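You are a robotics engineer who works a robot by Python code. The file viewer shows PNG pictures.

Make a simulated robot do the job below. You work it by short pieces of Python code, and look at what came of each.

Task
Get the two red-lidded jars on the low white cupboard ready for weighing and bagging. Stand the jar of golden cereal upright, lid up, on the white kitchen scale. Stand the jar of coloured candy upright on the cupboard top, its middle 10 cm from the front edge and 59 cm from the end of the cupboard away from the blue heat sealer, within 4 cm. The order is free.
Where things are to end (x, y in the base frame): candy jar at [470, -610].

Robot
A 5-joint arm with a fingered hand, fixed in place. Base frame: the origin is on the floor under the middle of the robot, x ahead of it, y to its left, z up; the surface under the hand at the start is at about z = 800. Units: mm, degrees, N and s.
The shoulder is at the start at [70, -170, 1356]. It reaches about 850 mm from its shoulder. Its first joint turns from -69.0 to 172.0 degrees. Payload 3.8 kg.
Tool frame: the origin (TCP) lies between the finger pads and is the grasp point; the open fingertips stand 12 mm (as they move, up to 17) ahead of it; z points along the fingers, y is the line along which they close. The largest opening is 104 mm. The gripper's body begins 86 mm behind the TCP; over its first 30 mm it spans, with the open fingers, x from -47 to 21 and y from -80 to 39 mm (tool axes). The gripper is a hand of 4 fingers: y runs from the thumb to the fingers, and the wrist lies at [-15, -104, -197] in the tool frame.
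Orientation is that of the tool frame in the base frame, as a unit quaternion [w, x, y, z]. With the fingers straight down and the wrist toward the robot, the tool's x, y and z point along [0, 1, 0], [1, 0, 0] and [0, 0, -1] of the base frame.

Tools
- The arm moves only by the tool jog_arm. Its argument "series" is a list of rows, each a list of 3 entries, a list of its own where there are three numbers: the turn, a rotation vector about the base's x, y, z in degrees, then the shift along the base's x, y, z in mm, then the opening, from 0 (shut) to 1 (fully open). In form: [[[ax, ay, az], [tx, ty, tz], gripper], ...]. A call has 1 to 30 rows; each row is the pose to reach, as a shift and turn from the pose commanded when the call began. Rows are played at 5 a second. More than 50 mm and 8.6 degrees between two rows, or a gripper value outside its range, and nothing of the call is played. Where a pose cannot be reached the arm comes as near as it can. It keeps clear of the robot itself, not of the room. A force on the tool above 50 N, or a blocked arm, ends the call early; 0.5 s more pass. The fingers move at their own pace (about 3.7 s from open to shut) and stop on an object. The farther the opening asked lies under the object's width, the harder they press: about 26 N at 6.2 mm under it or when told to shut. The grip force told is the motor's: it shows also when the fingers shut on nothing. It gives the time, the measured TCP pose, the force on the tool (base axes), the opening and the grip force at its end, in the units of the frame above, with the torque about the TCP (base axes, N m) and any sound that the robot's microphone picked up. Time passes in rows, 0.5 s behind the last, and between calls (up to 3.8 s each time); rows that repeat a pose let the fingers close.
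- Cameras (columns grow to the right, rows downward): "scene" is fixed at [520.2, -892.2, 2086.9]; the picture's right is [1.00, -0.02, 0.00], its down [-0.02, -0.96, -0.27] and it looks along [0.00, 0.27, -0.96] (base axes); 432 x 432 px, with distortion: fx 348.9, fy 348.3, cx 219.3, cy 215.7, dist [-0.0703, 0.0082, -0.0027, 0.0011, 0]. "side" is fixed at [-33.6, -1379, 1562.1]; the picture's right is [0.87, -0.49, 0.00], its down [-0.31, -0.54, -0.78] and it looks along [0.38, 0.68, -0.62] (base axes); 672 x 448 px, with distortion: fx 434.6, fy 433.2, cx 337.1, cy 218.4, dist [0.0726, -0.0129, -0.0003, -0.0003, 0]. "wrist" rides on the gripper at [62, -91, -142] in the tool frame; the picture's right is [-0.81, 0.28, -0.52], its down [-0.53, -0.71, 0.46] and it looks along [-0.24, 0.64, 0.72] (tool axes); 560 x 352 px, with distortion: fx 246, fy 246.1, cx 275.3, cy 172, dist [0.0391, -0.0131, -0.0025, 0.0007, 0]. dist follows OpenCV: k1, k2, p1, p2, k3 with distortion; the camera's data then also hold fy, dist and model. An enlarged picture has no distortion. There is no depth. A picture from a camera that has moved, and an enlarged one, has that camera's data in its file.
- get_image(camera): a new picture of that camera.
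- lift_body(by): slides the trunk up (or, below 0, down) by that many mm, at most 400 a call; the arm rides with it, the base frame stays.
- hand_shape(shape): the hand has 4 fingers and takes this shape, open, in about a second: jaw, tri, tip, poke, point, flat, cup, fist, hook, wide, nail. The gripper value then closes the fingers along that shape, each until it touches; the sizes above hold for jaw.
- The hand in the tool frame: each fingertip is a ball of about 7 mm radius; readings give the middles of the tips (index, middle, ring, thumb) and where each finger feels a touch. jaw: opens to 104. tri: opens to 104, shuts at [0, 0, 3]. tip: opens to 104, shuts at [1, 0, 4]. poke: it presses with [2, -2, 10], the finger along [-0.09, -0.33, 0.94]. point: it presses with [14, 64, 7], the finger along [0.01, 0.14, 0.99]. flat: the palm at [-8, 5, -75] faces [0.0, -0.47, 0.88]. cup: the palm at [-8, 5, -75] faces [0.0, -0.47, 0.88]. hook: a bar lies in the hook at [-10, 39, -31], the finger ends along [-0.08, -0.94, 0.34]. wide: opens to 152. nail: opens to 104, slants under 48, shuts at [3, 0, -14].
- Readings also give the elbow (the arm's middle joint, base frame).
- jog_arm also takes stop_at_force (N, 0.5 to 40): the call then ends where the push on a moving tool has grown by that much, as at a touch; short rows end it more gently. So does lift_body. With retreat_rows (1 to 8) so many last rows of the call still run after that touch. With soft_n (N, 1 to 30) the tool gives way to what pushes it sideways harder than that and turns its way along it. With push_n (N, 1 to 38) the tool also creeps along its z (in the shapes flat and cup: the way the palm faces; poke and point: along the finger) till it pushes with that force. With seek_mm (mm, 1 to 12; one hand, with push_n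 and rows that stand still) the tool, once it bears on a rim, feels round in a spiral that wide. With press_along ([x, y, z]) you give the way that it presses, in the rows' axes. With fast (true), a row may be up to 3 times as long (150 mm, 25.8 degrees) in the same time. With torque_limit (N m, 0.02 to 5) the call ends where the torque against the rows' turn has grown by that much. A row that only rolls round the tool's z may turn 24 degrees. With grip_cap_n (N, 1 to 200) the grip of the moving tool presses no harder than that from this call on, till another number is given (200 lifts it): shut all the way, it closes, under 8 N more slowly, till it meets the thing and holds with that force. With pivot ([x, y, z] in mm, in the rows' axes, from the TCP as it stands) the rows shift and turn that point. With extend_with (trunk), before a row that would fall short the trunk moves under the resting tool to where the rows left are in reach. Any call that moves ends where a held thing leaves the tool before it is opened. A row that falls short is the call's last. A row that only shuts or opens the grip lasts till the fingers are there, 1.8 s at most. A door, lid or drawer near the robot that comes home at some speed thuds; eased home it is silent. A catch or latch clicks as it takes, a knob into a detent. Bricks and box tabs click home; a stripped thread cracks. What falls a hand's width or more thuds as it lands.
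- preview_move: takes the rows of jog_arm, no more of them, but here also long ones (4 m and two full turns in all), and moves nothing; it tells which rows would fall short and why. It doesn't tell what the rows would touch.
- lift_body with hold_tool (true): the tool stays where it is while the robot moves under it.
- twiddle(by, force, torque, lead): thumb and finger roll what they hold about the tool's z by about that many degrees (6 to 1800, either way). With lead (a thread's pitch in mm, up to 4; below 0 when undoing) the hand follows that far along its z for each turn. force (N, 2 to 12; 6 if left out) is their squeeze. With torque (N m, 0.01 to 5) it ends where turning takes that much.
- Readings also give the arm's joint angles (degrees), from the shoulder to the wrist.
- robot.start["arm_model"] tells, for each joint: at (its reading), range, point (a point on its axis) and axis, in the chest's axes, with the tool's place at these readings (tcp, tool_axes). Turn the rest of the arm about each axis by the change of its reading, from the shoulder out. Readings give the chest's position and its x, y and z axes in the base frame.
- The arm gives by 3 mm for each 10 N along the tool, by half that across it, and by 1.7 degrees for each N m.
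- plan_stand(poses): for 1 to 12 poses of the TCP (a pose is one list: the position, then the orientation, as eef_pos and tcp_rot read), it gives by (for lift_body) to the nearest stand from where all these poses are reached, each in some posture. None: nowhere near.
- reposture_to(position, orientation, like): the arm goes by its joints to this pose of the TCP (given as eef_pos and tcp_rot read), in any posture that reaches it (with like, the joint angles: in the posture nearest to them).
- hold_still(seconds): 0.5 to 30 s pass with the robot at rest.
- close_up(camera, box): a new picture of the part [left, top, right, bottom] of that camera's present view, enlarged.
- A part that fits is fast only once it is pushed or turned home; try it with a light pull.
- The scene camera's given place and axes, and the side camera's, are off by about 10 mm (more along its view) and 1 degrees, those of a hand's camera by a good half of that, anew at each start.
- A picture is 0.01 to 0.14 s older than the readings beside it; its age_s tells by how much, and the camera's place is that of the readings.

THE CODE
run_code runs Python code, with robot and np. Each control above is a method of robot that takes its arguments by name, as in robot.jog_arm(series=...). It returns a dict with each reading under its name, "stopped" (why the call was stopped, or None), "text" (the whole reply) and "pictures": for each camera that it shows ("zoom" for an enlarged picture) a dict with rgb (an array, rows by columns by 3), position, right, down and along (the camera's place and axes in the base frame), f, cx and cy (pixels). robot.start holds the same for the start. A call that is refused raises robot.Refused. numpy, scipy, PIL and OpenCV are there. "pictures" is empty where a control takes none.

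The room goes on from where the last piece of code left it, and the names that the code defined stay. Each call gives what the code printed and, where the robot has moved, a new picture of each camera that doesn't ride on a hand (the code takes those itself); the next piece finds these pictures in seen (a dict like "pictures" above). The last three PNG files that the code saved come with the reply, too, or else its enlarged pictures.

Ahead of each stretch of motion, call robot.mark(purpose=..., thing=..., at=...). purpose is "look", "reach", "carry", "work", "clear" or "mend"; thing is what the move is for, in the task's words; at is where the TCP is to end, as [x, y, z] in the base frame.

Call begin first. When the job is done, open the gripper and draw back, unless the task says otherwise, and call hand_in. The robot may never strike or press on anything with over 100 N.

Request:
begin()

```text
The code runs in /workdir/runs/start0.
clock: 0.0
eef_pos: [406.5, -262.2, 1027.5]
tcp_rot: [0.0, 0.707, 0.707, 0.0]
contact_force: [-0.5, 0.0, 0.4]
wrist_torque: [0.0, -0.02, -0.01]
finger_gap: 103.7
gripper_force: 0.1
shape: jaw
fingertips: [[6.0, 57.6, 3.0], [-11.5, 58.8, 3.8], [-27.1, 59.7, 0.4], [0.5, -58.8, 2.4]]
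joint angles: [-53.0, 134.7, 0.0, 137.2, 0.0, -47.2, 134.7]
elbow: [277.6, -410.2, 1477.0]
trunk travel left (down, up): [-809.0, 131.0]
chest position: [0.3, 0.2, 1355.2]
chest axes: [[1.0, 0.0, 0.0], [0.0, 1.0, 0.0002], [0.0, -0.0002, 1.0]]
at 0 s; pictures: scene, side
```

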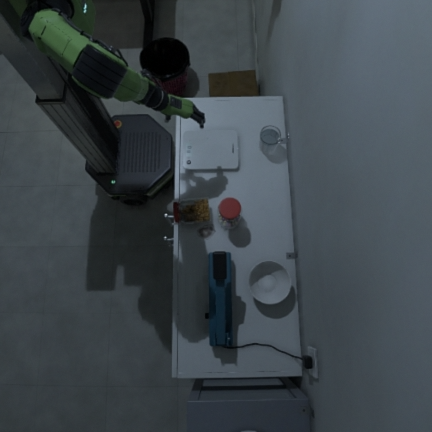

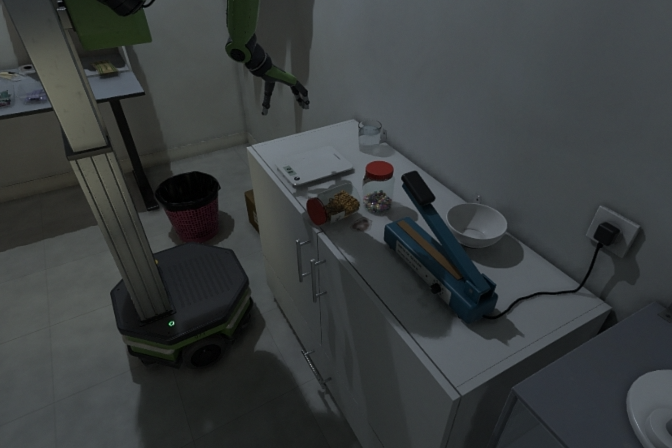

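```python
from PIL import Image
import cv2
print(robot.start.keys())
print(robot.start['arm_model'])
def sv(p,name,gain=1.0):
    a=np.clip(p['rgb'].astype(float)*gain,0,255).astype(np.uint8)
    Image.fromarray(a).save(name)
r=robot.close_up(camera='scene',box=[160,170,260,270]); z1=r['pictures']['zoom']; sv(z1,'a.png',1.8)
print({k:v for k,v in z1.items() if k!='rgb'}, z1['rgb'].shape)
r=robot.close_up(camera='side',box=[290,140,420,250]); z2=r['pictures']['zoom']; sv(z2,'b.png',1.8)
print({k:v for k,v in z2.items() if k!='rgb'}, z2['rgb'].shape)
r=robot.get_image(camera='wrist'); w0=r['pictures']['wrist']; sv(w0,'c.png',1.5)
print({k:v for k,v in w0.items() if k!='rgb'})
```

```text
dict_keys(['stopped', 'text', 'clock', 'eef_pos', 'tcp_rot', 'contact_force', 'wrist_torque', 'finger_gap', 'gripper_force', 'shape', 'fingertips', 'joint angles', 'elbow', 'trunk travel left (down, up)', 'chest position', 'chest axes', 'pictures', 'arm_model'])
{'at': [-52.99, 134.71, 0.0, 137.21, 0.0, -47.21, 134.7], 'range': [[-66.0, 170.0], [-23.0, 147.0], [0.0, 0.0], [2.0, 144.0], [0.0, 0.0], [-115.0, 115.0], [-172.0, 172.0]], 'point': [[69.9, -100.1, 0.1], [69.9, -169.3, 0.1], [127.2, -241.7, 43.3], [278.5, -410.6, 120.3], [302.6, -377.6, 34.0], [302.0, -277.1, -130.5], [335.1, -277.1, -174.4]], 'axis': [[0.0, -1.0, 0.0002], [-0.6019, 0.0002, 0.7985], [0.0, 0.0, 0.0], [0.5675, 0.7036, 0.4276], [0.0, 0.0, 0.0], [0.5675, 0.7036, 0.4276], [0.6019, -0.0001, -0.7986]], 'slides': [False, False, False, False, False, False, False], 'tcp': [406.4, -262.1, -327.7], 'tool_axes': [[-0.0002, 1.0, -0.0003], [1.0, 0.0002, 0.0001], [0.0001, -0.0003, -1.0]]}
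{'position': array([ 520.2, -892.2, 2086.9]), 'right': array([ 0.9998, -0.018 ,  0.    ]), 'down': array([-0.0173, -0.964 , -0.2652]), 'along': array([ 0.0048,  0.2652, -0.9642]), 'f': 1498.2, 'cx': 256.2, 'cy': 197.0, 'age_s': 0.103} (432, 432, 3)
{'position': array([  -33.6, -1379. ,  1562.1]), 'right': array([ 0.8718, -0.4899,  0.    ]), 'down': array([-0.3051, -0.5429, -0.7824]), 'along': array([ 0.3833,  0.6821, -0.6228]), 'f': 1767.7, 'cx': 263.3, 'cy': 318.9, 'age_s': 0.101} (448, 672, 3)
{'position': array([ 316.5, -200.3, 1170.5]), 'right': array([ 0.2754, -0.8096,  0.5183]), 'down': array([-0.7128, -0.5337, -0.4551]), 'along': array([ 0.6451, -0.2441, -0.724 ]), 'f': 246.0, 'cx': 275.3, 'cy': 172.0, 'fy': 246.1, 'dist': array([ 0.0391, -0.0131, -0.0025,  0.0007,  0.    ]), 'model': 'radial', 'age_s': 0.05}
at 0 s; pictures: a.png, b.png, c.png
```

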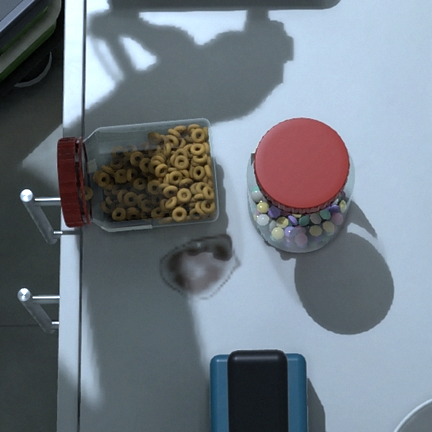

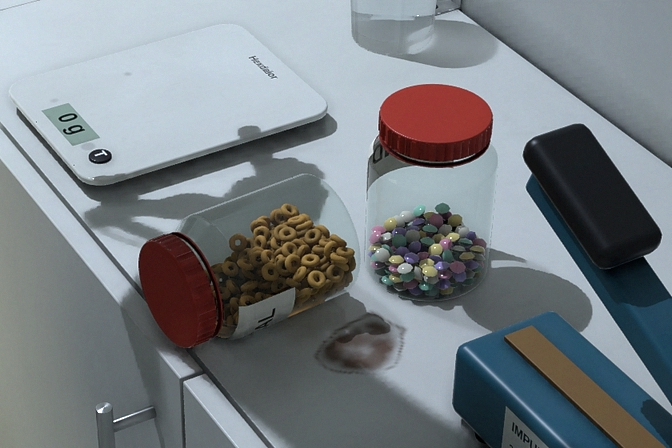

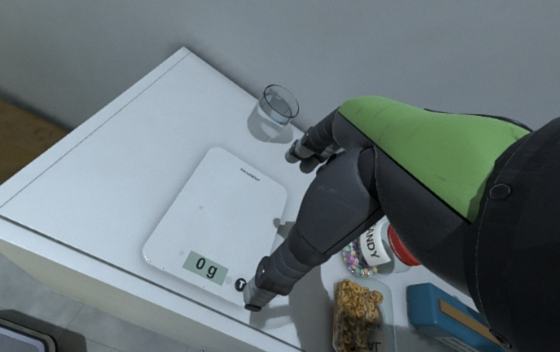

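```python
S=robot.start['pictures']
print({k:{kk:vv for kk,vv in v.items() if kk!='rgb'} for k,v in S.items()})
def cu(cam,box,name,gain=1.7,up=2):
    p=robot.close_up(camera=cam,box=box)['pictures']['zoom']
    a=np.clip(p['rgb'].astype(float)*gain,0,255).astype(np.uint8)
    a=cv2.resize(a,None,fx=up,fy=up,interpolation=cv2.INTER_CUBIC)
    Image.fromarray(a).save(name)
    q=dict(p); q['f']=p['f']*up; q['cx']=(p['cx']+.5)*up-.5; q['cy']=(p['cy']+.5)*up-.5; q['rgb']=a
    if 'fy' in q: q['fy']=q['fy']*up
    return q
A=cu('scene',[168,180,248,260],'a.png')
B=cu('side',[296,155,408,230],'b.png')
C=cu('wrist',[310,200,460,350],'c.png')
for p in (A,B,C): print({k:v for k,v in p.items() if k!='rgb'},p['rgb'].shape)
```

```text
{'scene': {'position': array([ 520.2, -892.2, 2086.9]), 'right': array([ 0.9998, -0.018 ,  0.    ]), 'down': array([-0.0173, -0.964 , -0.2652]), 'along': array([ 0.0048,  0.2652, -0.9642]), 'f': 348.9, 'cx': 219.3, 'cy': 215.7, 'fy': 348.3, 'dist': array([-0.0703,  0.0082, -0.0027,  0.0011,  0.    ]), 'model': 'radial', 'age_s': 0.103}, 'wrist': {'position': array([ 316.5, -200.3, 1170.5]), 'right': array([ 0.2754, -0.8096,  0.5183]), 'down': array([-0.7128, -0.5337, -0.4551]), 'along': array([ 0.6451, -0.2441, -0.724 ]), 'f': 246.0, 'cx': 275.3, 'cy': 172.0, 'fy': 246.1, 'dist': array([ 0.0391, -0.0131, -0.0025,  0.0007,  0.    ]), 'model': 'radial', 'age_s': 0.05}, 'side': {'position': array([  -33.6, -1379. ,  1562.1]), 'right': array([ 0.8718, -0.4899,  0.    ]), 'down': array([-0.3051, -0.5429, -0.7824]), 'along': array([ 0.3833,  0.6821, -0.6228]), 'f': 434.6, 'cx': 337.1, 'cy': 218.4, 'fy': 433.2, 'dist': array([ 0.0726, -0.0129, -0.0003, -0.0003,  0.    ]), 'model': 'radial', 'age_s': 0.101}}
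{'position': array([ 520.2, -892.2, 2086.9]), 'right': array([ 0.9998, -0.018 ,  0.    ]), 'down': array([-0.0173, -0.964 , -0.2652]), 'along': array([ 0.0048,  0.2652, -0.9642]), 'f': 3747.0, 'cx': 554.5, 'cy': 385.1, 'age_s': 0.103} (864, 864, 3)
{'position': array([  -33.6, -1379. ,  1562.1]), 'right': array([ 0.8718, -0.4899,  0.    ]), 'down': array([-0.3051, -0.5429, -0.7824]), 'along': array([ 0.3833,  0.6821, -0.6228]), 'f': 5179.4, 'cx': 495.3, 'cy': 757.5, 'age_s': 0.101} (896, 1344, 3)
{'position': array([ 316.5, -200.3, 1170.5]), 'right': array([ 0.2754, -0.8096,  0.5183]), 'down': array([-0.7128, -0.5337, -0.4551]), 'along': array([ 0.6451, -0.2441, -0.724 ]), 'f': 1162.8, 'cx': 51.1, 'cy': -131.1, 'age_s': 0.05} (700, 1120, 3)
at 0 s; pictures: a.png, b.png, c.png
```

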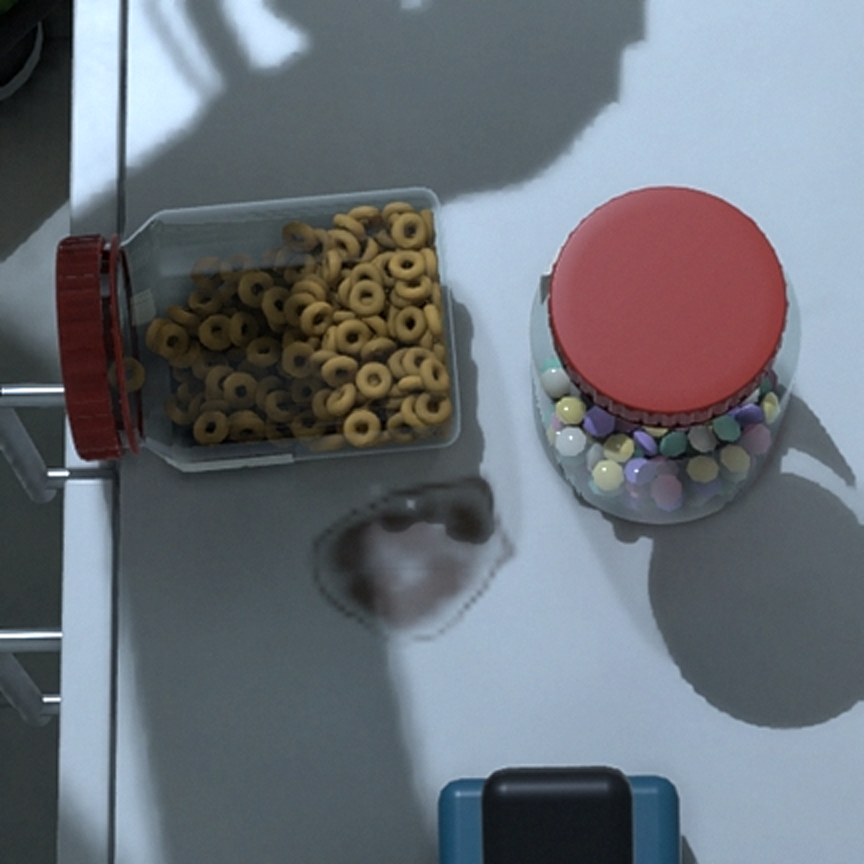

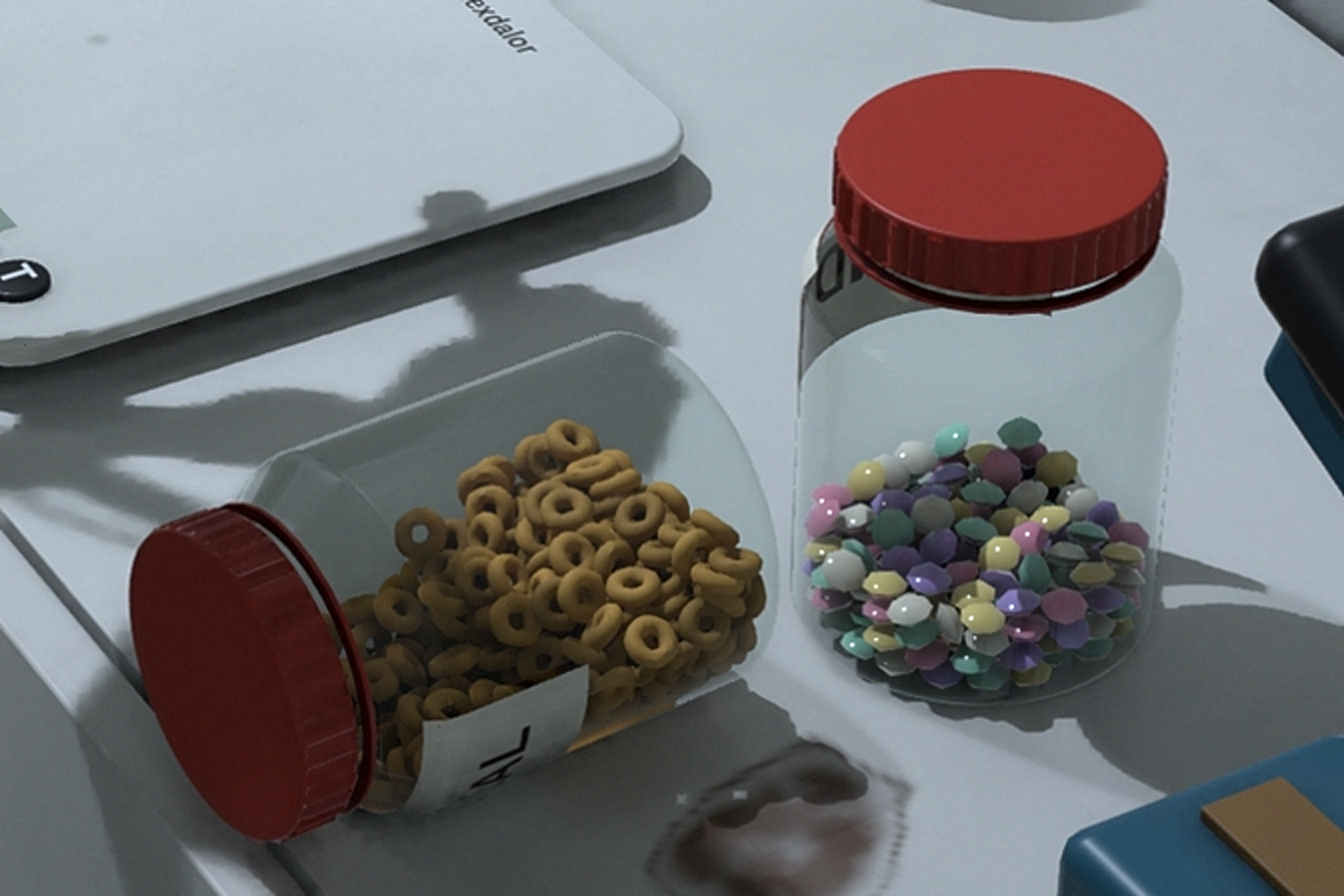

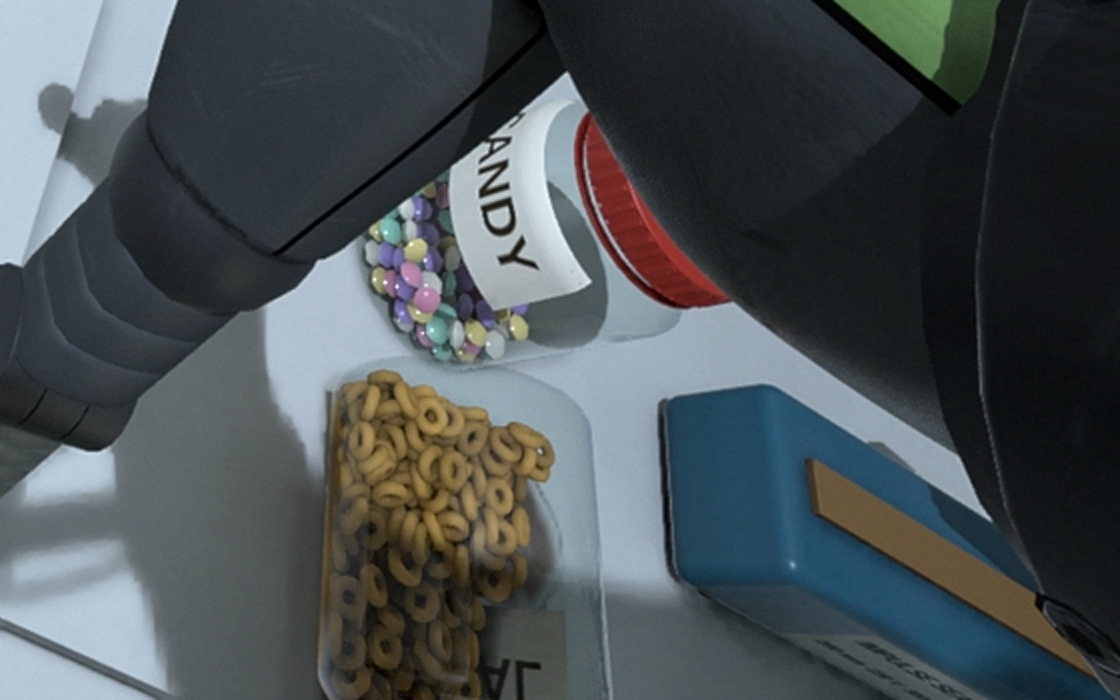

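```python
D=cu('scene',[168,88,298,178],'a.png')
E=cu('side',[236,70,416,190],'b.png')
F=cu('wrist',[120,30,340,330],'c.png',1.4,3)
for p in (D,E,F): print({k:v for k,v in p.items() if k!='rgb'},p['rgb'].shape)
```

```text
{'position': array([ 520.2, -892.2, 2086.9]), 'right': array([ 0.9998, -0.018 ,  0.    ]), 'down': array([-0.0173, -0.964 , -0.2652]), 'along': array([ 0.0048,  0.2652, -0.9642]), 'f': 2294.8, 'cx': 341.3, 'cy': 981.1, 'age_s': 0.103} (864, 864, 3)
{'position': array([  -33.6, -1379. ,  1562.1]), 'right': array([ 0.8718, -0.4899,  0.    ]), 'down': array([-0.3051, -0.5429, -0.7824]), 'along': array([ 0.3833,  0.6821, -0.6228]), 'f': 3257.0, 'cx': 754.9, 'cy': 1107.5, 'age_s': 0.101} (896, 1344, 3)
{'position': array([ 316.5, -200.3, 1170.5]), 'right': array([ 0.2754, -0.8096,  0.5183]), 'down': array([-0.7128, -0.5337, -0.4551]), 'along': array([ 0.6451, -0.2441, -0.724 ]), 'f': 872.0999999999999, 'cx': 998.5, 'cy': 496.0, 'age_s': 0.05} (1050, 1680, 3)
at 0 s; pictures: a.png, b.png, c.png
```

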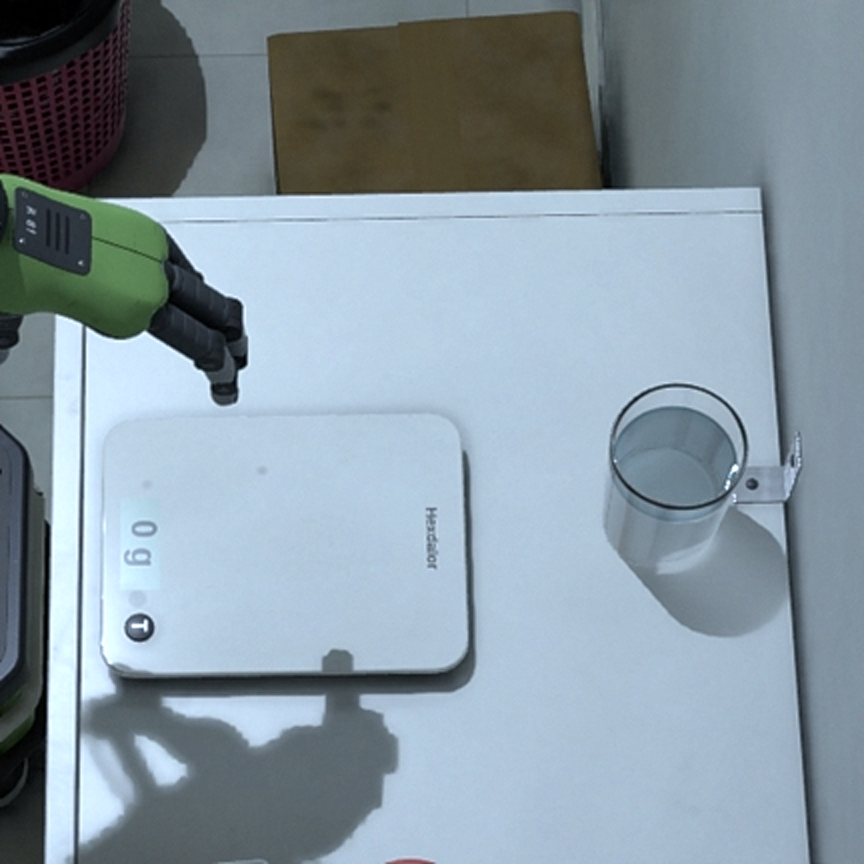

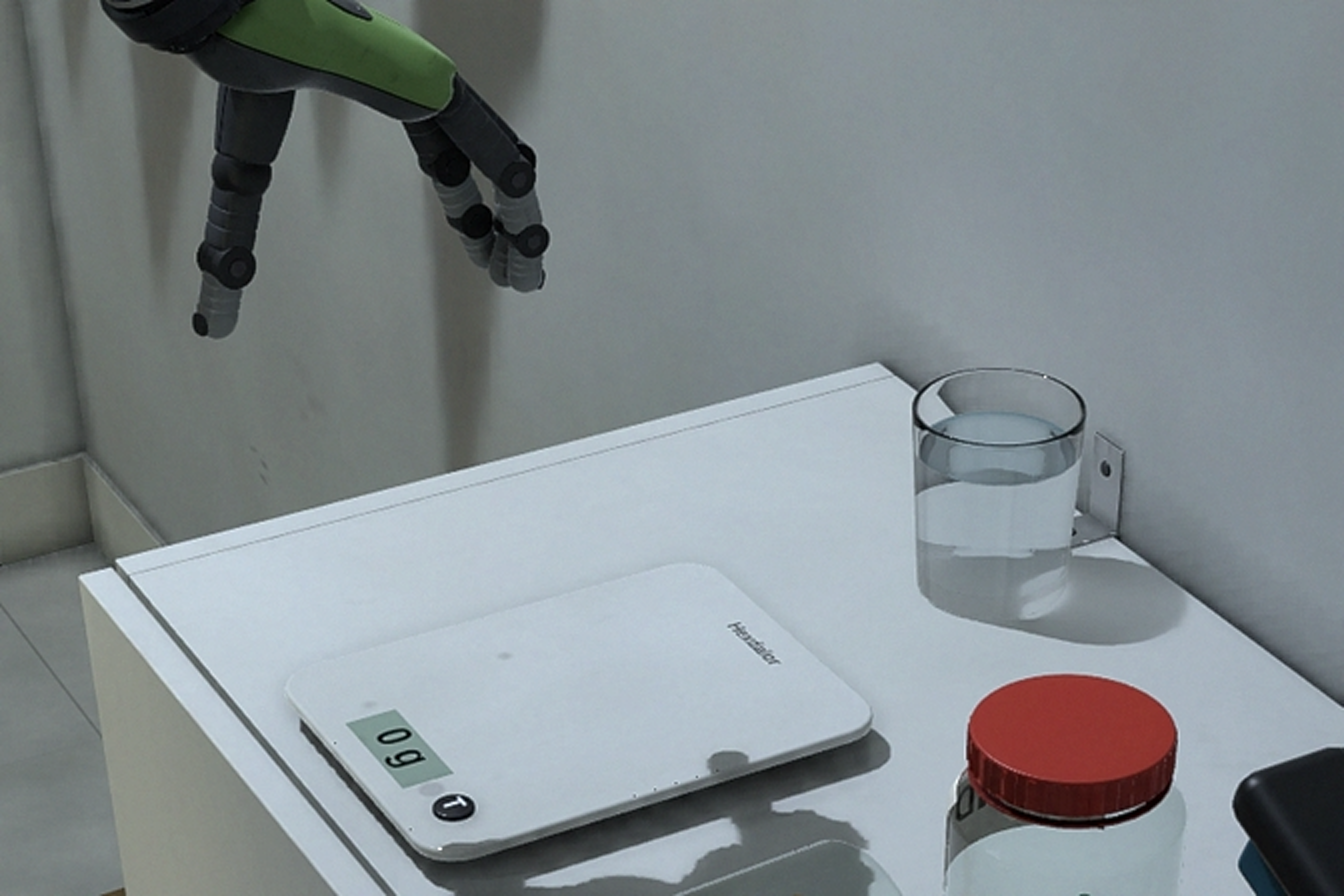

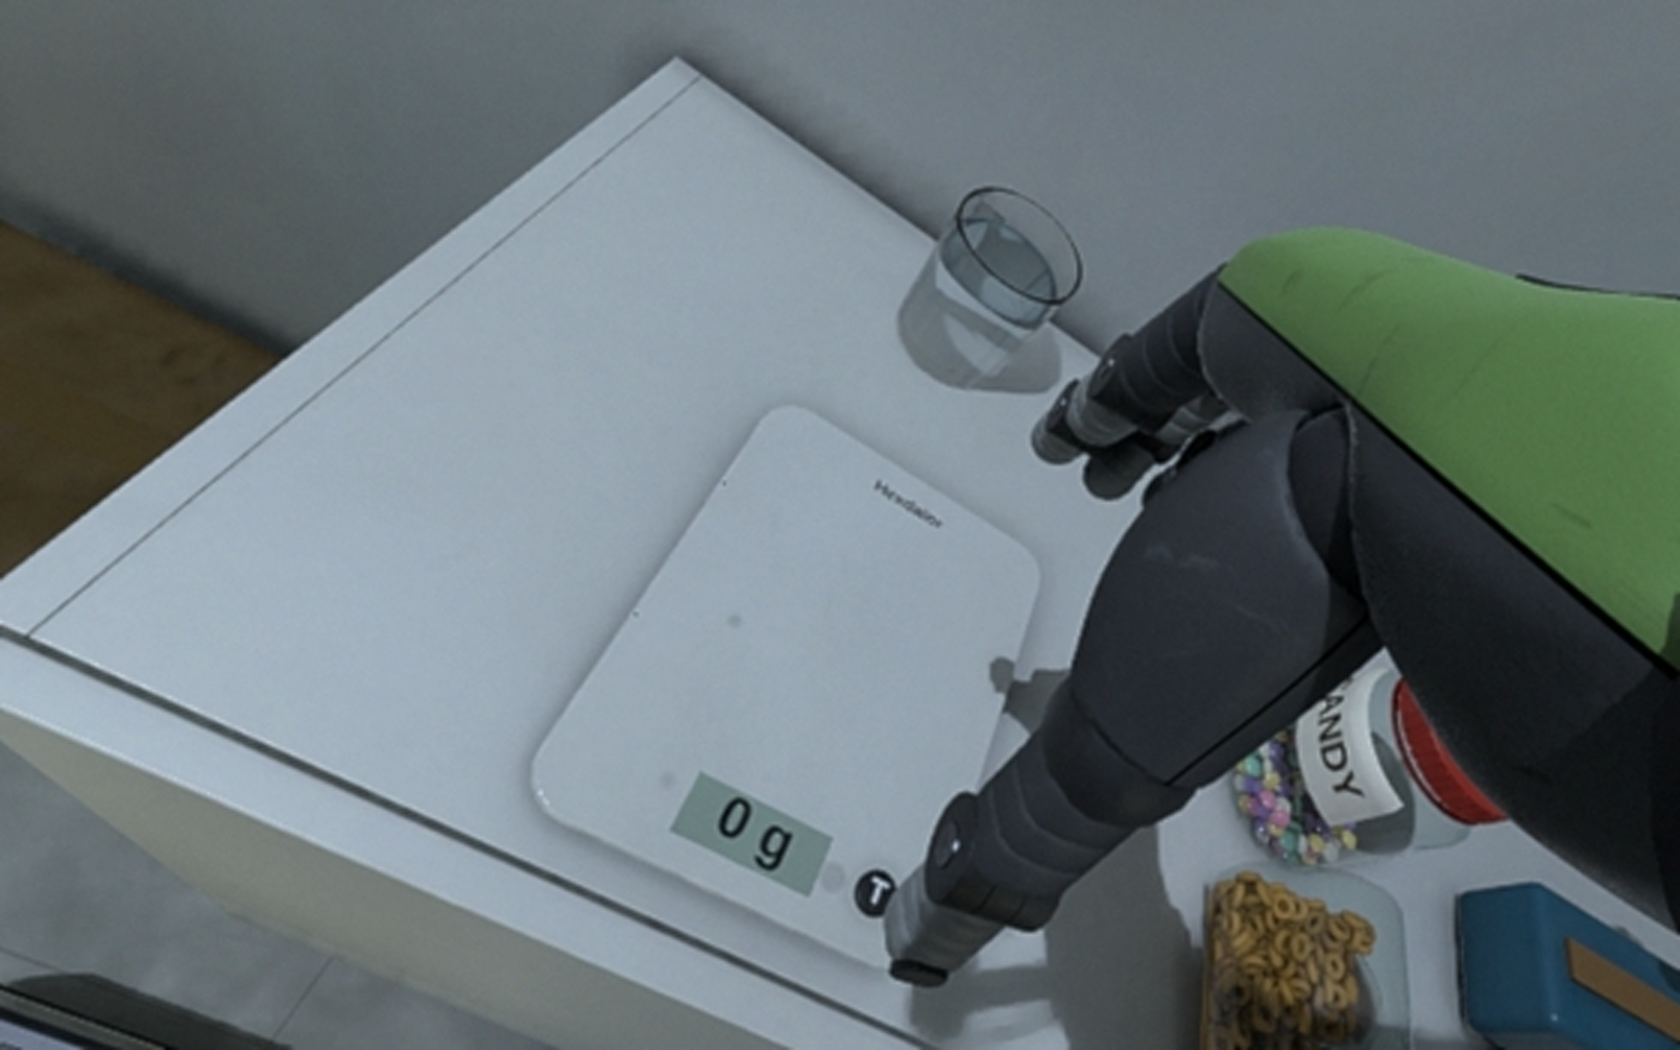

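```python
G=cu('scene',[164,240,314,390],'a.png',2.0)
H=cu('side',[370,160,630,410],'b.png',2.0)
I=cu('wrist',[325,268,405,352],'c.png',2.0,2)
```

```text
at 0 s; pictures: a.png, b.png, c.png
```

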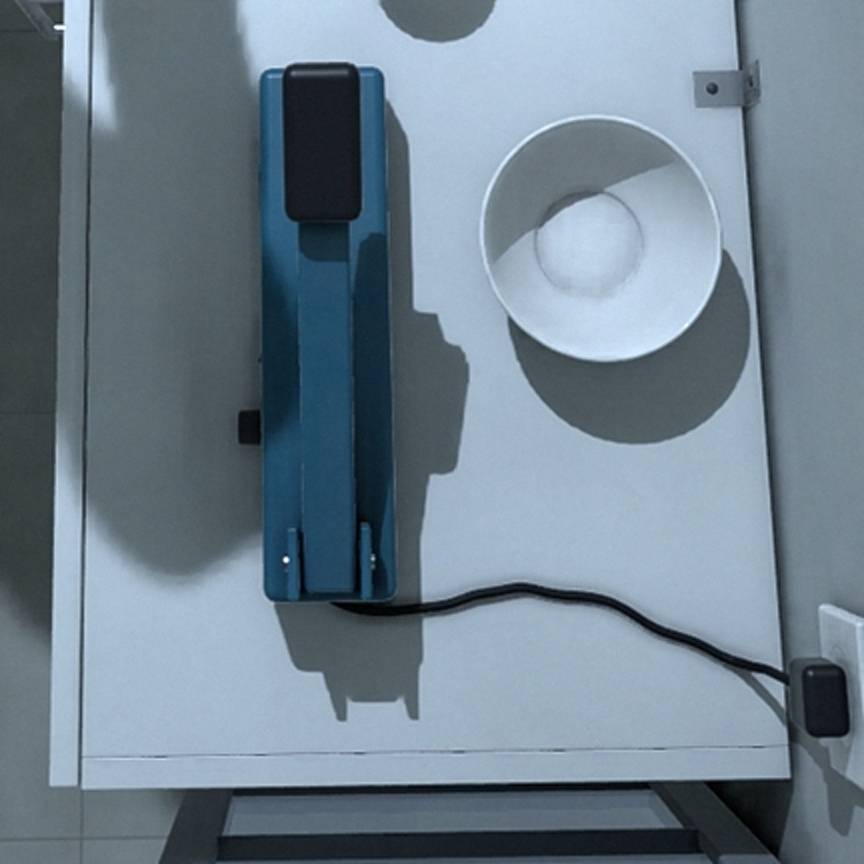

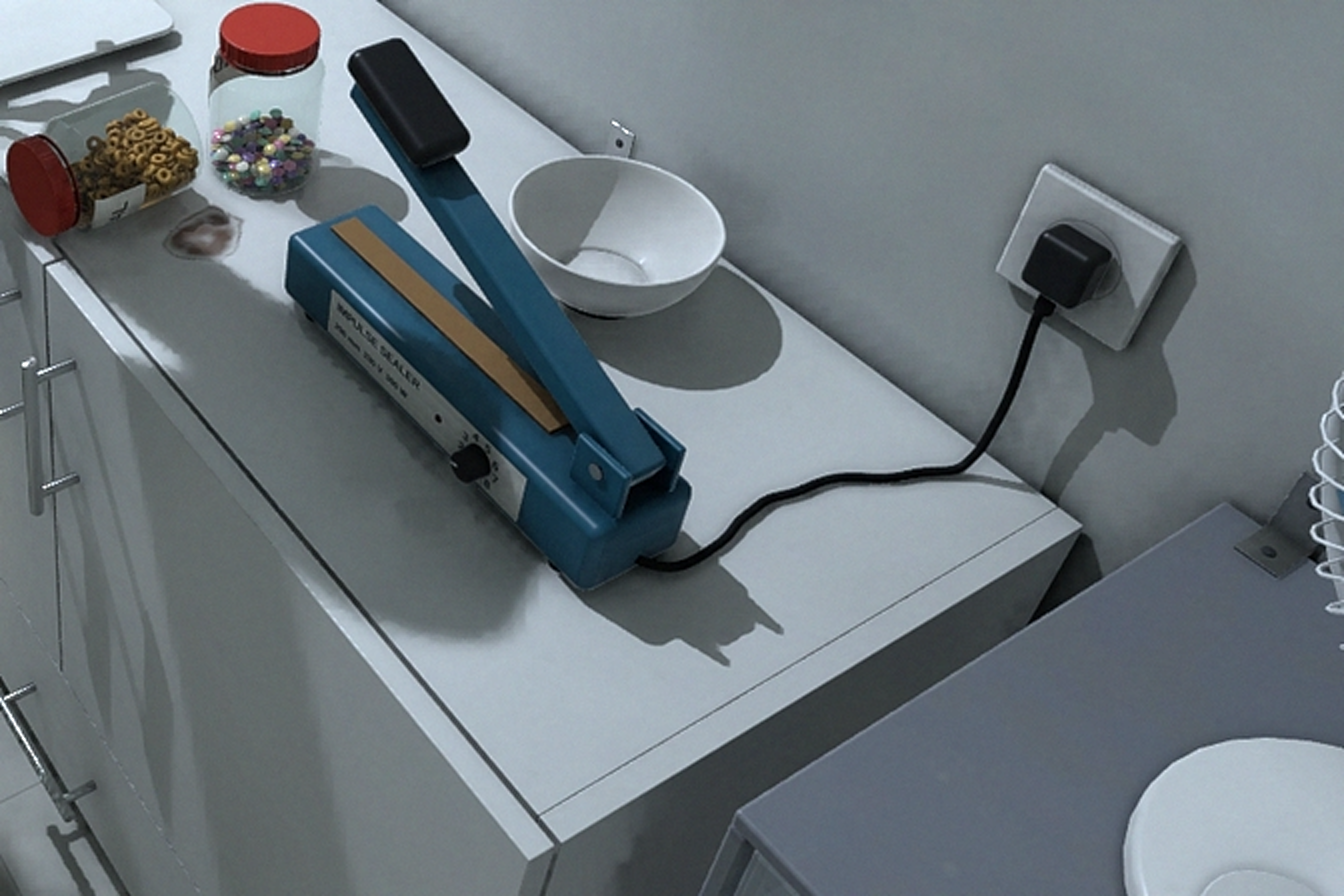

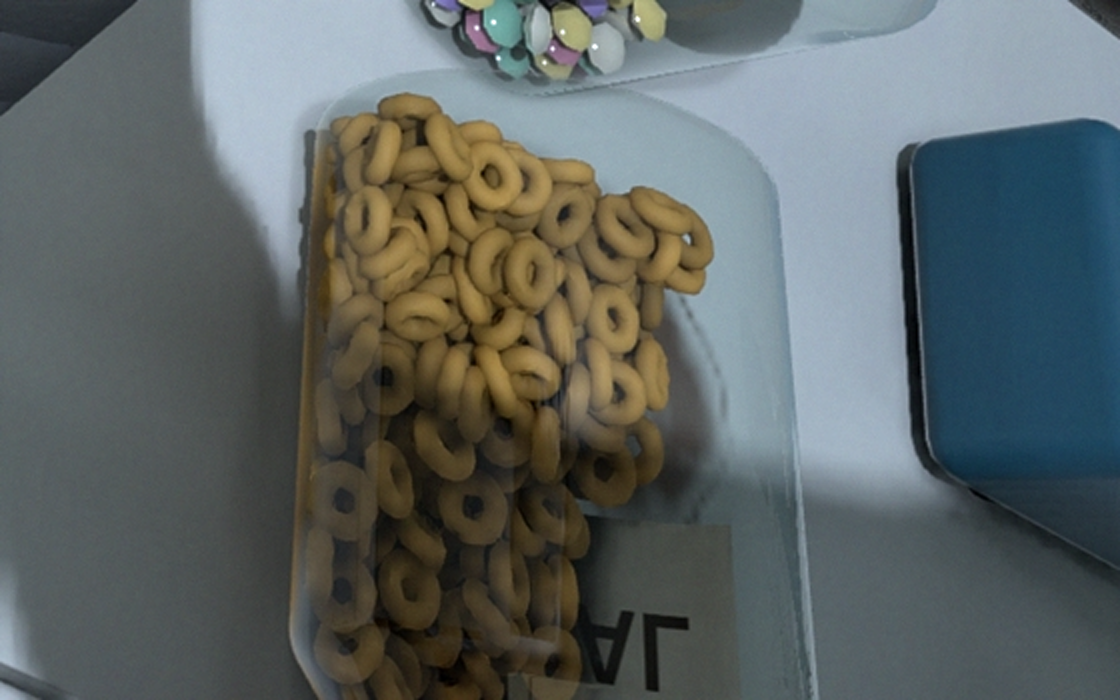

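```python
from scipy.spatial.transform import Rotation as Rot
from scipy.optimize import least_squares
def q2R(q): return Rot.from_quat([q[1],q[2],q[3],q[0]]).as_matrix()
def R2q(R):
    q=Rot.from_matrix(R).as_quat(); return [q[3],q[0],q[1],q[2]]
for p in (A,D,G): p['cam']='scene'
for p in (B,E,H): p['cam']='side'
for p in (C,F,I): p['cam']='wrist'
corr={c:np.zeros(6) for c in ('scene','side','wrist')}
def camP(p,cr=None):
    cr=corr if cr is None else cr
    c=cr[p['cam']]
    R=np.array([p['right'],p['down'],p['along']]).T
    return p['position']+R@c[:3], R@Rot.from_rotvec(np.radians(c[3:])).as_matrix()
def proj(p,X,cr=None):
    o,R=camP(p,cr); v=(np.asarray(X,float)-o)@R
    return np.stack([p['f']*v[...,0]/v[...,2]+p['cx'],p['f']*v[...,1]/v[...,2]+p['cy']],-1)
def ray(p,u,v):
    o,R=camP(p); d=R@np.array([(u-p['cx'])/p['f'],(v-p['cy'])/p['f'],1]); return o,d/np.linalg.norm(d)
def onz(p,u,v,z):
    o,d=ray(p,u,v); return o+d*(z-o[2])/d[2]
def tri(obs):
    M=np.zeros((3,3)); b=np.zeros(3)
    for p,u,v in obs:
        o,d=ray(p,u,v); Q=np.eye(3)-np.outer(d,d); M+=Q; b+=Q@o
    return np.linalg.solve(M,b)
pts={
'bc':[(D,760,188),(E,877,362),(F,677,57)],
'bs':[(D,762,211),(E,893,376),(F,702,75)],
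'fs':[(E,130,575),(F,27,637)],
'sp1':[(D,262,470),(E,504,656),(F,735,621)],
'sp2':[(D,147,484),(E,370,705),(F,668,779)],
'T':[(D,139,627),(E,453,804),(F,877,891)],
'd1':[(D,160,499),(E,396,710),(F,700,772)],
'd2':[(D,121,499),(E,346,724),(F,670,831)],
'd3':[(D,160,591),(E,453,773),(F,832,838)],
'd4':[(D,120,591),(E,402,788),(F,809,896)],
'glass':[(D,679,445),(E,999,406),(F,1019,245)],
'lid':[(A,668,299),(B,1001,154)],
'nbc':[(G,790,778),(H,1082,526)],
'nbs':[(G,789,745),(H,1058,507)],
'nfc':[(G,82,789),(H,560,843)],
'nfs':[(G,82,757),(H,539,817)],
'strip1':[(H,331,228),(C,816,513)],
'strip2':[(H,355,218),(C,813,459)],
}
Rt=q2R(robot.start['tcp_rot']); Pt=np.array(robot.start['eef_pos'])
tips=Pt+np.array(robot.start['fingertips'])@Rt.T
for p in (D,E,F): print(proj(p,tips).round(0).tolist())
for k,o in pts.items():
    X=tri(o); print(k,X.round(1),[ (proj(p,X)-[u,v]).round(0).tolist() for p,u,v in o])
```

```text
[[211.0, 345.0], [214.0, 376.0], [215.0, 400.0], [-13.0, 358.0]]
[[462.0, 248.0], [484.0, 265.0], [503.0, 271.0], [192.0, 314.0]]
[[1040.0, 460.0], [1095.0, 496.0], [1151.0, 520.0], [893.0, 972.0]]
bc [804.  -21.6 800.3] [[-1.0, 9.0], [1.0, -5.0], [-6.0, -5.0]]
bs [803.9 -38.6 800.1] [[-1.0, 10.0], [2.0, -6.0], [-6.0, -5.0]]
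fs [376.5 -46.  799.3] [[0.0, 0.0], [-1.0, 1.0]]
sp1 [ 485.2 -225.9  820.7] [[2.0, 9.0], [-3.0, -8.0], [-7.0, -0.0]]
sp2 [ 416.1 -234.1  820.6] [[4.0, 9.0], [-4.0, -9.0], [-8.0, 1.0]]
T [ 412.3 -327.8  823.5] [[4.0, 6.0], [-3.0, -8.0], [-6.0, 4.0]]
d1 [ 423.9 -243.7  820.4] [[3.0, 8.0], [-4.0, -8.0], [-7.0, 1.0]]
d2 [ 400.4 -244.   821. ] [[4.0, 9.0], [-4.0, -8.0], [-8.0, 1.0]]
d3 [ 424.  -303.1  820.7] [[3.0, 6.0], [-3.0, -7.0], [-5.0, 3.0]]
d4 [ 400.5 -303.2  821.1] [[4.0, 6.0], [-3.0, -8.0], [-7.0, 4.0]]
glass [ 726.5 -250.7  892.5] [[0.0, 7.0], [-2.0, -5.0], [-3.0, -2.0]]
lid [ 564.6 -547.3  929.7] [[5.0, 4.0], [-9.0, -2.0]]
nbc [  799.6 -1116.7   806.5] [[-2.0, -3.0], [3.0, 1.0]]
nbs [  801.  -1099.    805.6] [[-1.0, -2.0], [2.0, 0.0]]
nfc [  373.  -1117.    808.4] [[1.0, 1.0], [-1.0, -0.0]]
nfs [  373.1 -1099.9   807.9] [[2.0, 2.0], [-3.0, -1.0]]
strip1 [ 518.3 -707.3  868.4] [[3.0, -3.0], [-3.0, 6.0]]
strip2 [ 539.  -707.5  869.9] [[3.0, -3.0], [-4.0, 7.0]]
at 0 s; pictures: none, as the robot has not moved
```

```python
names=list(pts)
X0=np.array([tri(pts[k]) for k in names])
tipobs=[(D,2,224,393),(E,3,218,320),(E,2,525,275),(F,0,1057,438),(F,1,1110,473),(F,3,920,942)]
level=['bc','bs','fs','nbc','nbs','nfc','nfs']
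def res(x):
    cr={'scene':x[0:6],'side':x[6:12],'wrist':x[12:18]}; zt=x[18]; X=x[19:].reshape(-1,3)
    r=[]
    for c,s in (('scene',1),('side',1),('wrist',.55)):
        r+=list(cr[c]/(np.array([7,7,12,.7,.7,.7])*s))
    for k,Xk in zip(names,X):
        for p,u,v in pts[k]: r+=list((proj(p,Xk,cr)-[u,v])/1.2)
        if k in level: r.append((Xk[2]-zt)/.5)
    for p,i,u,v in tipobs: r+=list((proj(p,tips[i],cr)-[u,v])/(8 if p is F else 3))
    r.append((zt-800)/5)
    return np.array(r)
sol=least_squares(res,np.r_[np.zeros(18),800,X0.ravel()])
x=sol.x; corr={'scene':x[0:6],'side':x[6:12],'wrist':x[12:18]}
np.set_printoptions(suppress=True,precision=2,linewidth=150)
print(corr,x[18],sol.cost)
for k,o in pts.items():
    X=tri(o); print(k,X.round(1),[ (proj(p,X)-[u,v]).round(0).tolist() for p,u,v in o])
for p,i,u,v in tipobs: print(proj(p,tips[i])-[u,v])
```

```text
{'scene': array([ 6.68, -6.13, 13.59, -0.28, -0.52, -0.16]), 'side': array([-6.05, -1.56, -5.21, -0.06, -0.12,  0.15]), 'wrist': array([-2.76,  2.82, -7.13, -0.32, -0.46,  0.34])} 800.7569373019459 17.782625429173155
bc [793.  -22.6 801.2] [[-0.0, -0.0], [1.0, -0.0], [-0.0, 0.0]]
bs [793.1 -39.3 800.8] [[-1.0, 1.0], [1.0, -1.0], [-1.0, 0.0]]
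fs [367.9 -39.9 800.3] [[-1.0, 0.0], [1.0, -1.0]]
sp1 [ 477.6 -223.7  819. ] [[-0.0, 1.0], [0.0, -1.0], [-1.0, 0.0]]
sp2 [ 408.5 -231.7  818.8] [[0.0, 1.0], [-0.0, -1.0], [-1.0, 0.0]]
T [ 404.8 -325.5  821.7] [[0.0, -0.0], [0.0, 0.0], [-0.0, 1.0]]
d1 [ 416.4 -241.4  818.6] [[0.0, 0.0], [-1.0, 0.0], [0.0, -0.0]]
d2 [ 392.8 -241.6  819.2] [[0.0, 1.0], [-0.0, -0.0], [-0.0, -0.0]]
d3 [ 416.4 -300.8  818.9] [[-0.0, -1.0], [1.0, 1.0], [1.0, 0.0]]
d4 [ 392.9 -300.9  819.3] [[0.0, -1.0], [1.0, 1.0], [0.0, 1.0]]
glass [ 718.2 -249.6  891.4] [[0.0, -0.0], [-1.0, 2.0], [1.0, -1.0]]
lid [ 558.5 -546.   930.8] [[0.0, 0.0], [-1.0, 0.0]]
nbc [  796.6 -1112.1   801.1] [[-0.0, -0.0], [0.0, 0.0]]
nbs [  797.8 -1094.3   800.4] [[0.0, 0.0], [-1.0, -0.0]]
nfc [  370.1 -1113.2   800.7] [[-0.0, -1.0], [1.0, 0.0]]
nfs [  370.2 -1096.    800.4] [[0.0, 0.0], [-1.0, -0.0]]
strip1 [ 509.2 -703.5  866.8] [[0.0, -0.0], [-0.0, 0.0]]
strip2 [ 530.  -703.8  868.2] [[0.0, -0.0], [-1.0, 1.0]]
[-0.95  0.41]
[-3.24 -0.77]
[-0.73  0.74]
[-0.63  6.51]
[-0.58  6.31]
[  3.85 -15.17]
at 0 s; pictures: none, as the robot has not moved
```

```python
def circ(c,a,r,n=90):
    a=np.asarray(a,float)/np.linalg.norm(a); u=np.cross(a,[0,1,0]); u/=np.linalg.norm(u); v=np.cross(a,u)
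    t=np.linspace(0,2*np.pi,n); return np.asarray(c)+r*(np.outer(np.cos(t),u)+np.outer(np.sin(t),v))
print('lid',np.linalg.norm(onz(A,550,299,930)-onz(A,786,299,930)),'body',np.linalg.norm(onz(A,530,340,895)-onz(A,801,340,895)))
# lying jar silhouettes
sil=[(A,170,210),(A,415,187),(A,190,472),(A,445,446),(B,310,447),(B,590,338),(B,600,742),(B,720,683),(I,779,220),(I,812,680),(I,314,170),(I,291,600)]
def r2(x):
    c=np.array([450,x[0],x[1]]); a=np.array([np.cos(x[2]),np.sin(x[2]),0]); r=[]
    for p,u,v in sil:
        o,d=ray(p,u,v); n=np.cross(a,d); n/=np.linalg.norm(n); r.append(abs((o-c)@n)-x[3])
    return r
s=least_squares(r2,[-530,843,.08,43]); print(s.x,np.degrees(s.x[2]),s.fun)
c0=np.array([450,s.x[0],s.x[1]]); ax=np.array([np.cos(s.x[2]),np.sin(s.x[2]),0]); rr=s.x[3]
for u,v in [(452,315),(62,350),(60,245),(82,458),(100,238),(120,458),(160,212),(183,470)]:
    X=onz(A,u,v,c0[2]); print(u,v,X,(X-c0)@ax)
for u,v in [(102,415),(462,412),(470,672),(100,676)]: print(onz(D,u,v,819))
print('sealer handle',tri([(G,290,67),(H,352,52)]),tri([(G,355,67),(H,402,40)]),tri([(G,290,215),(H,420,160)]))
print('sealer body',tri([(G,263,72),(H,290,237)]),tri([(G,381,70),(H,373,205)]))
def overlay(p,curves,name):
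    a=p['rgb'].copy()
    for cv_ in curves: cv2.polylines(a,[proj(p,cv_).round().astype(np.int32)],False,(0,255,0),1,cv2.LINE_AA)
    Image.fromarray(a).save(name)
cc=np.array([558.5,-546,0]); ez=np.array([0,0,1.])
curves=[circ(cc+ez*z,ez,r) for z,r in ((930.5,37.5),(914,37.5),(895,43.5),(805,43.5))]
curves+=[circ(c0+ax*t,ax,r) for t,r in ((35,rr),(-58,rr),(-78,37.5),(-94,37.5))]
overlay(A,curves,'a.png');overlay(B,curves,'b.png');overlay(C,curves,'c.png')
```

```text
lid 75.15410555847345 body 88.67445896371558
[-529.35  846.25    0.09   44.34] 4.949318360888516 [ 1.17  0.89 -0.32 -0.61 -1.   -0.96  1.16 -0.43  0.6   0.25 -0.37 -0.38]
452 315 [ 486.84 -525.57  846.25] 37.032810482081466
62 350 [ 353.76 -535.96  846.25] -96.45219280612102
60 245 [ 352.27 -498.47  846.25] -94.6995935546057
82 458 [ 361.34 -574.03  846.25] -92.18072238899563
100 238 [ 365.98 -496.16  846.25] -80.84126275126873
120 458 [ 374.21 -574.22  846.25] -79.37663740405024
160 212 [ 386.49 -487.1   846.25] -59.63015439867295
183 470 [ 395.6  -578.72  846.25] -58.4604322020335
[ 380.52 -184.8   819.  ]
[ 599.36 -186.59  819.  ]
[ 599.54 -356.39  819.  ]
[ 381.77 -355.35  819.  ]
sealer handle [ 504.26 -712.25 1020.08] [ 541.02 -713.79 1018.9 ] [ 503.11 -789.57  984.66]
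sealer body [ 484.09 -689.48  858.78] [ 558.08 -688.74  858.1 ]
at 0 s; pictures: a.png, b.png, c.png
```

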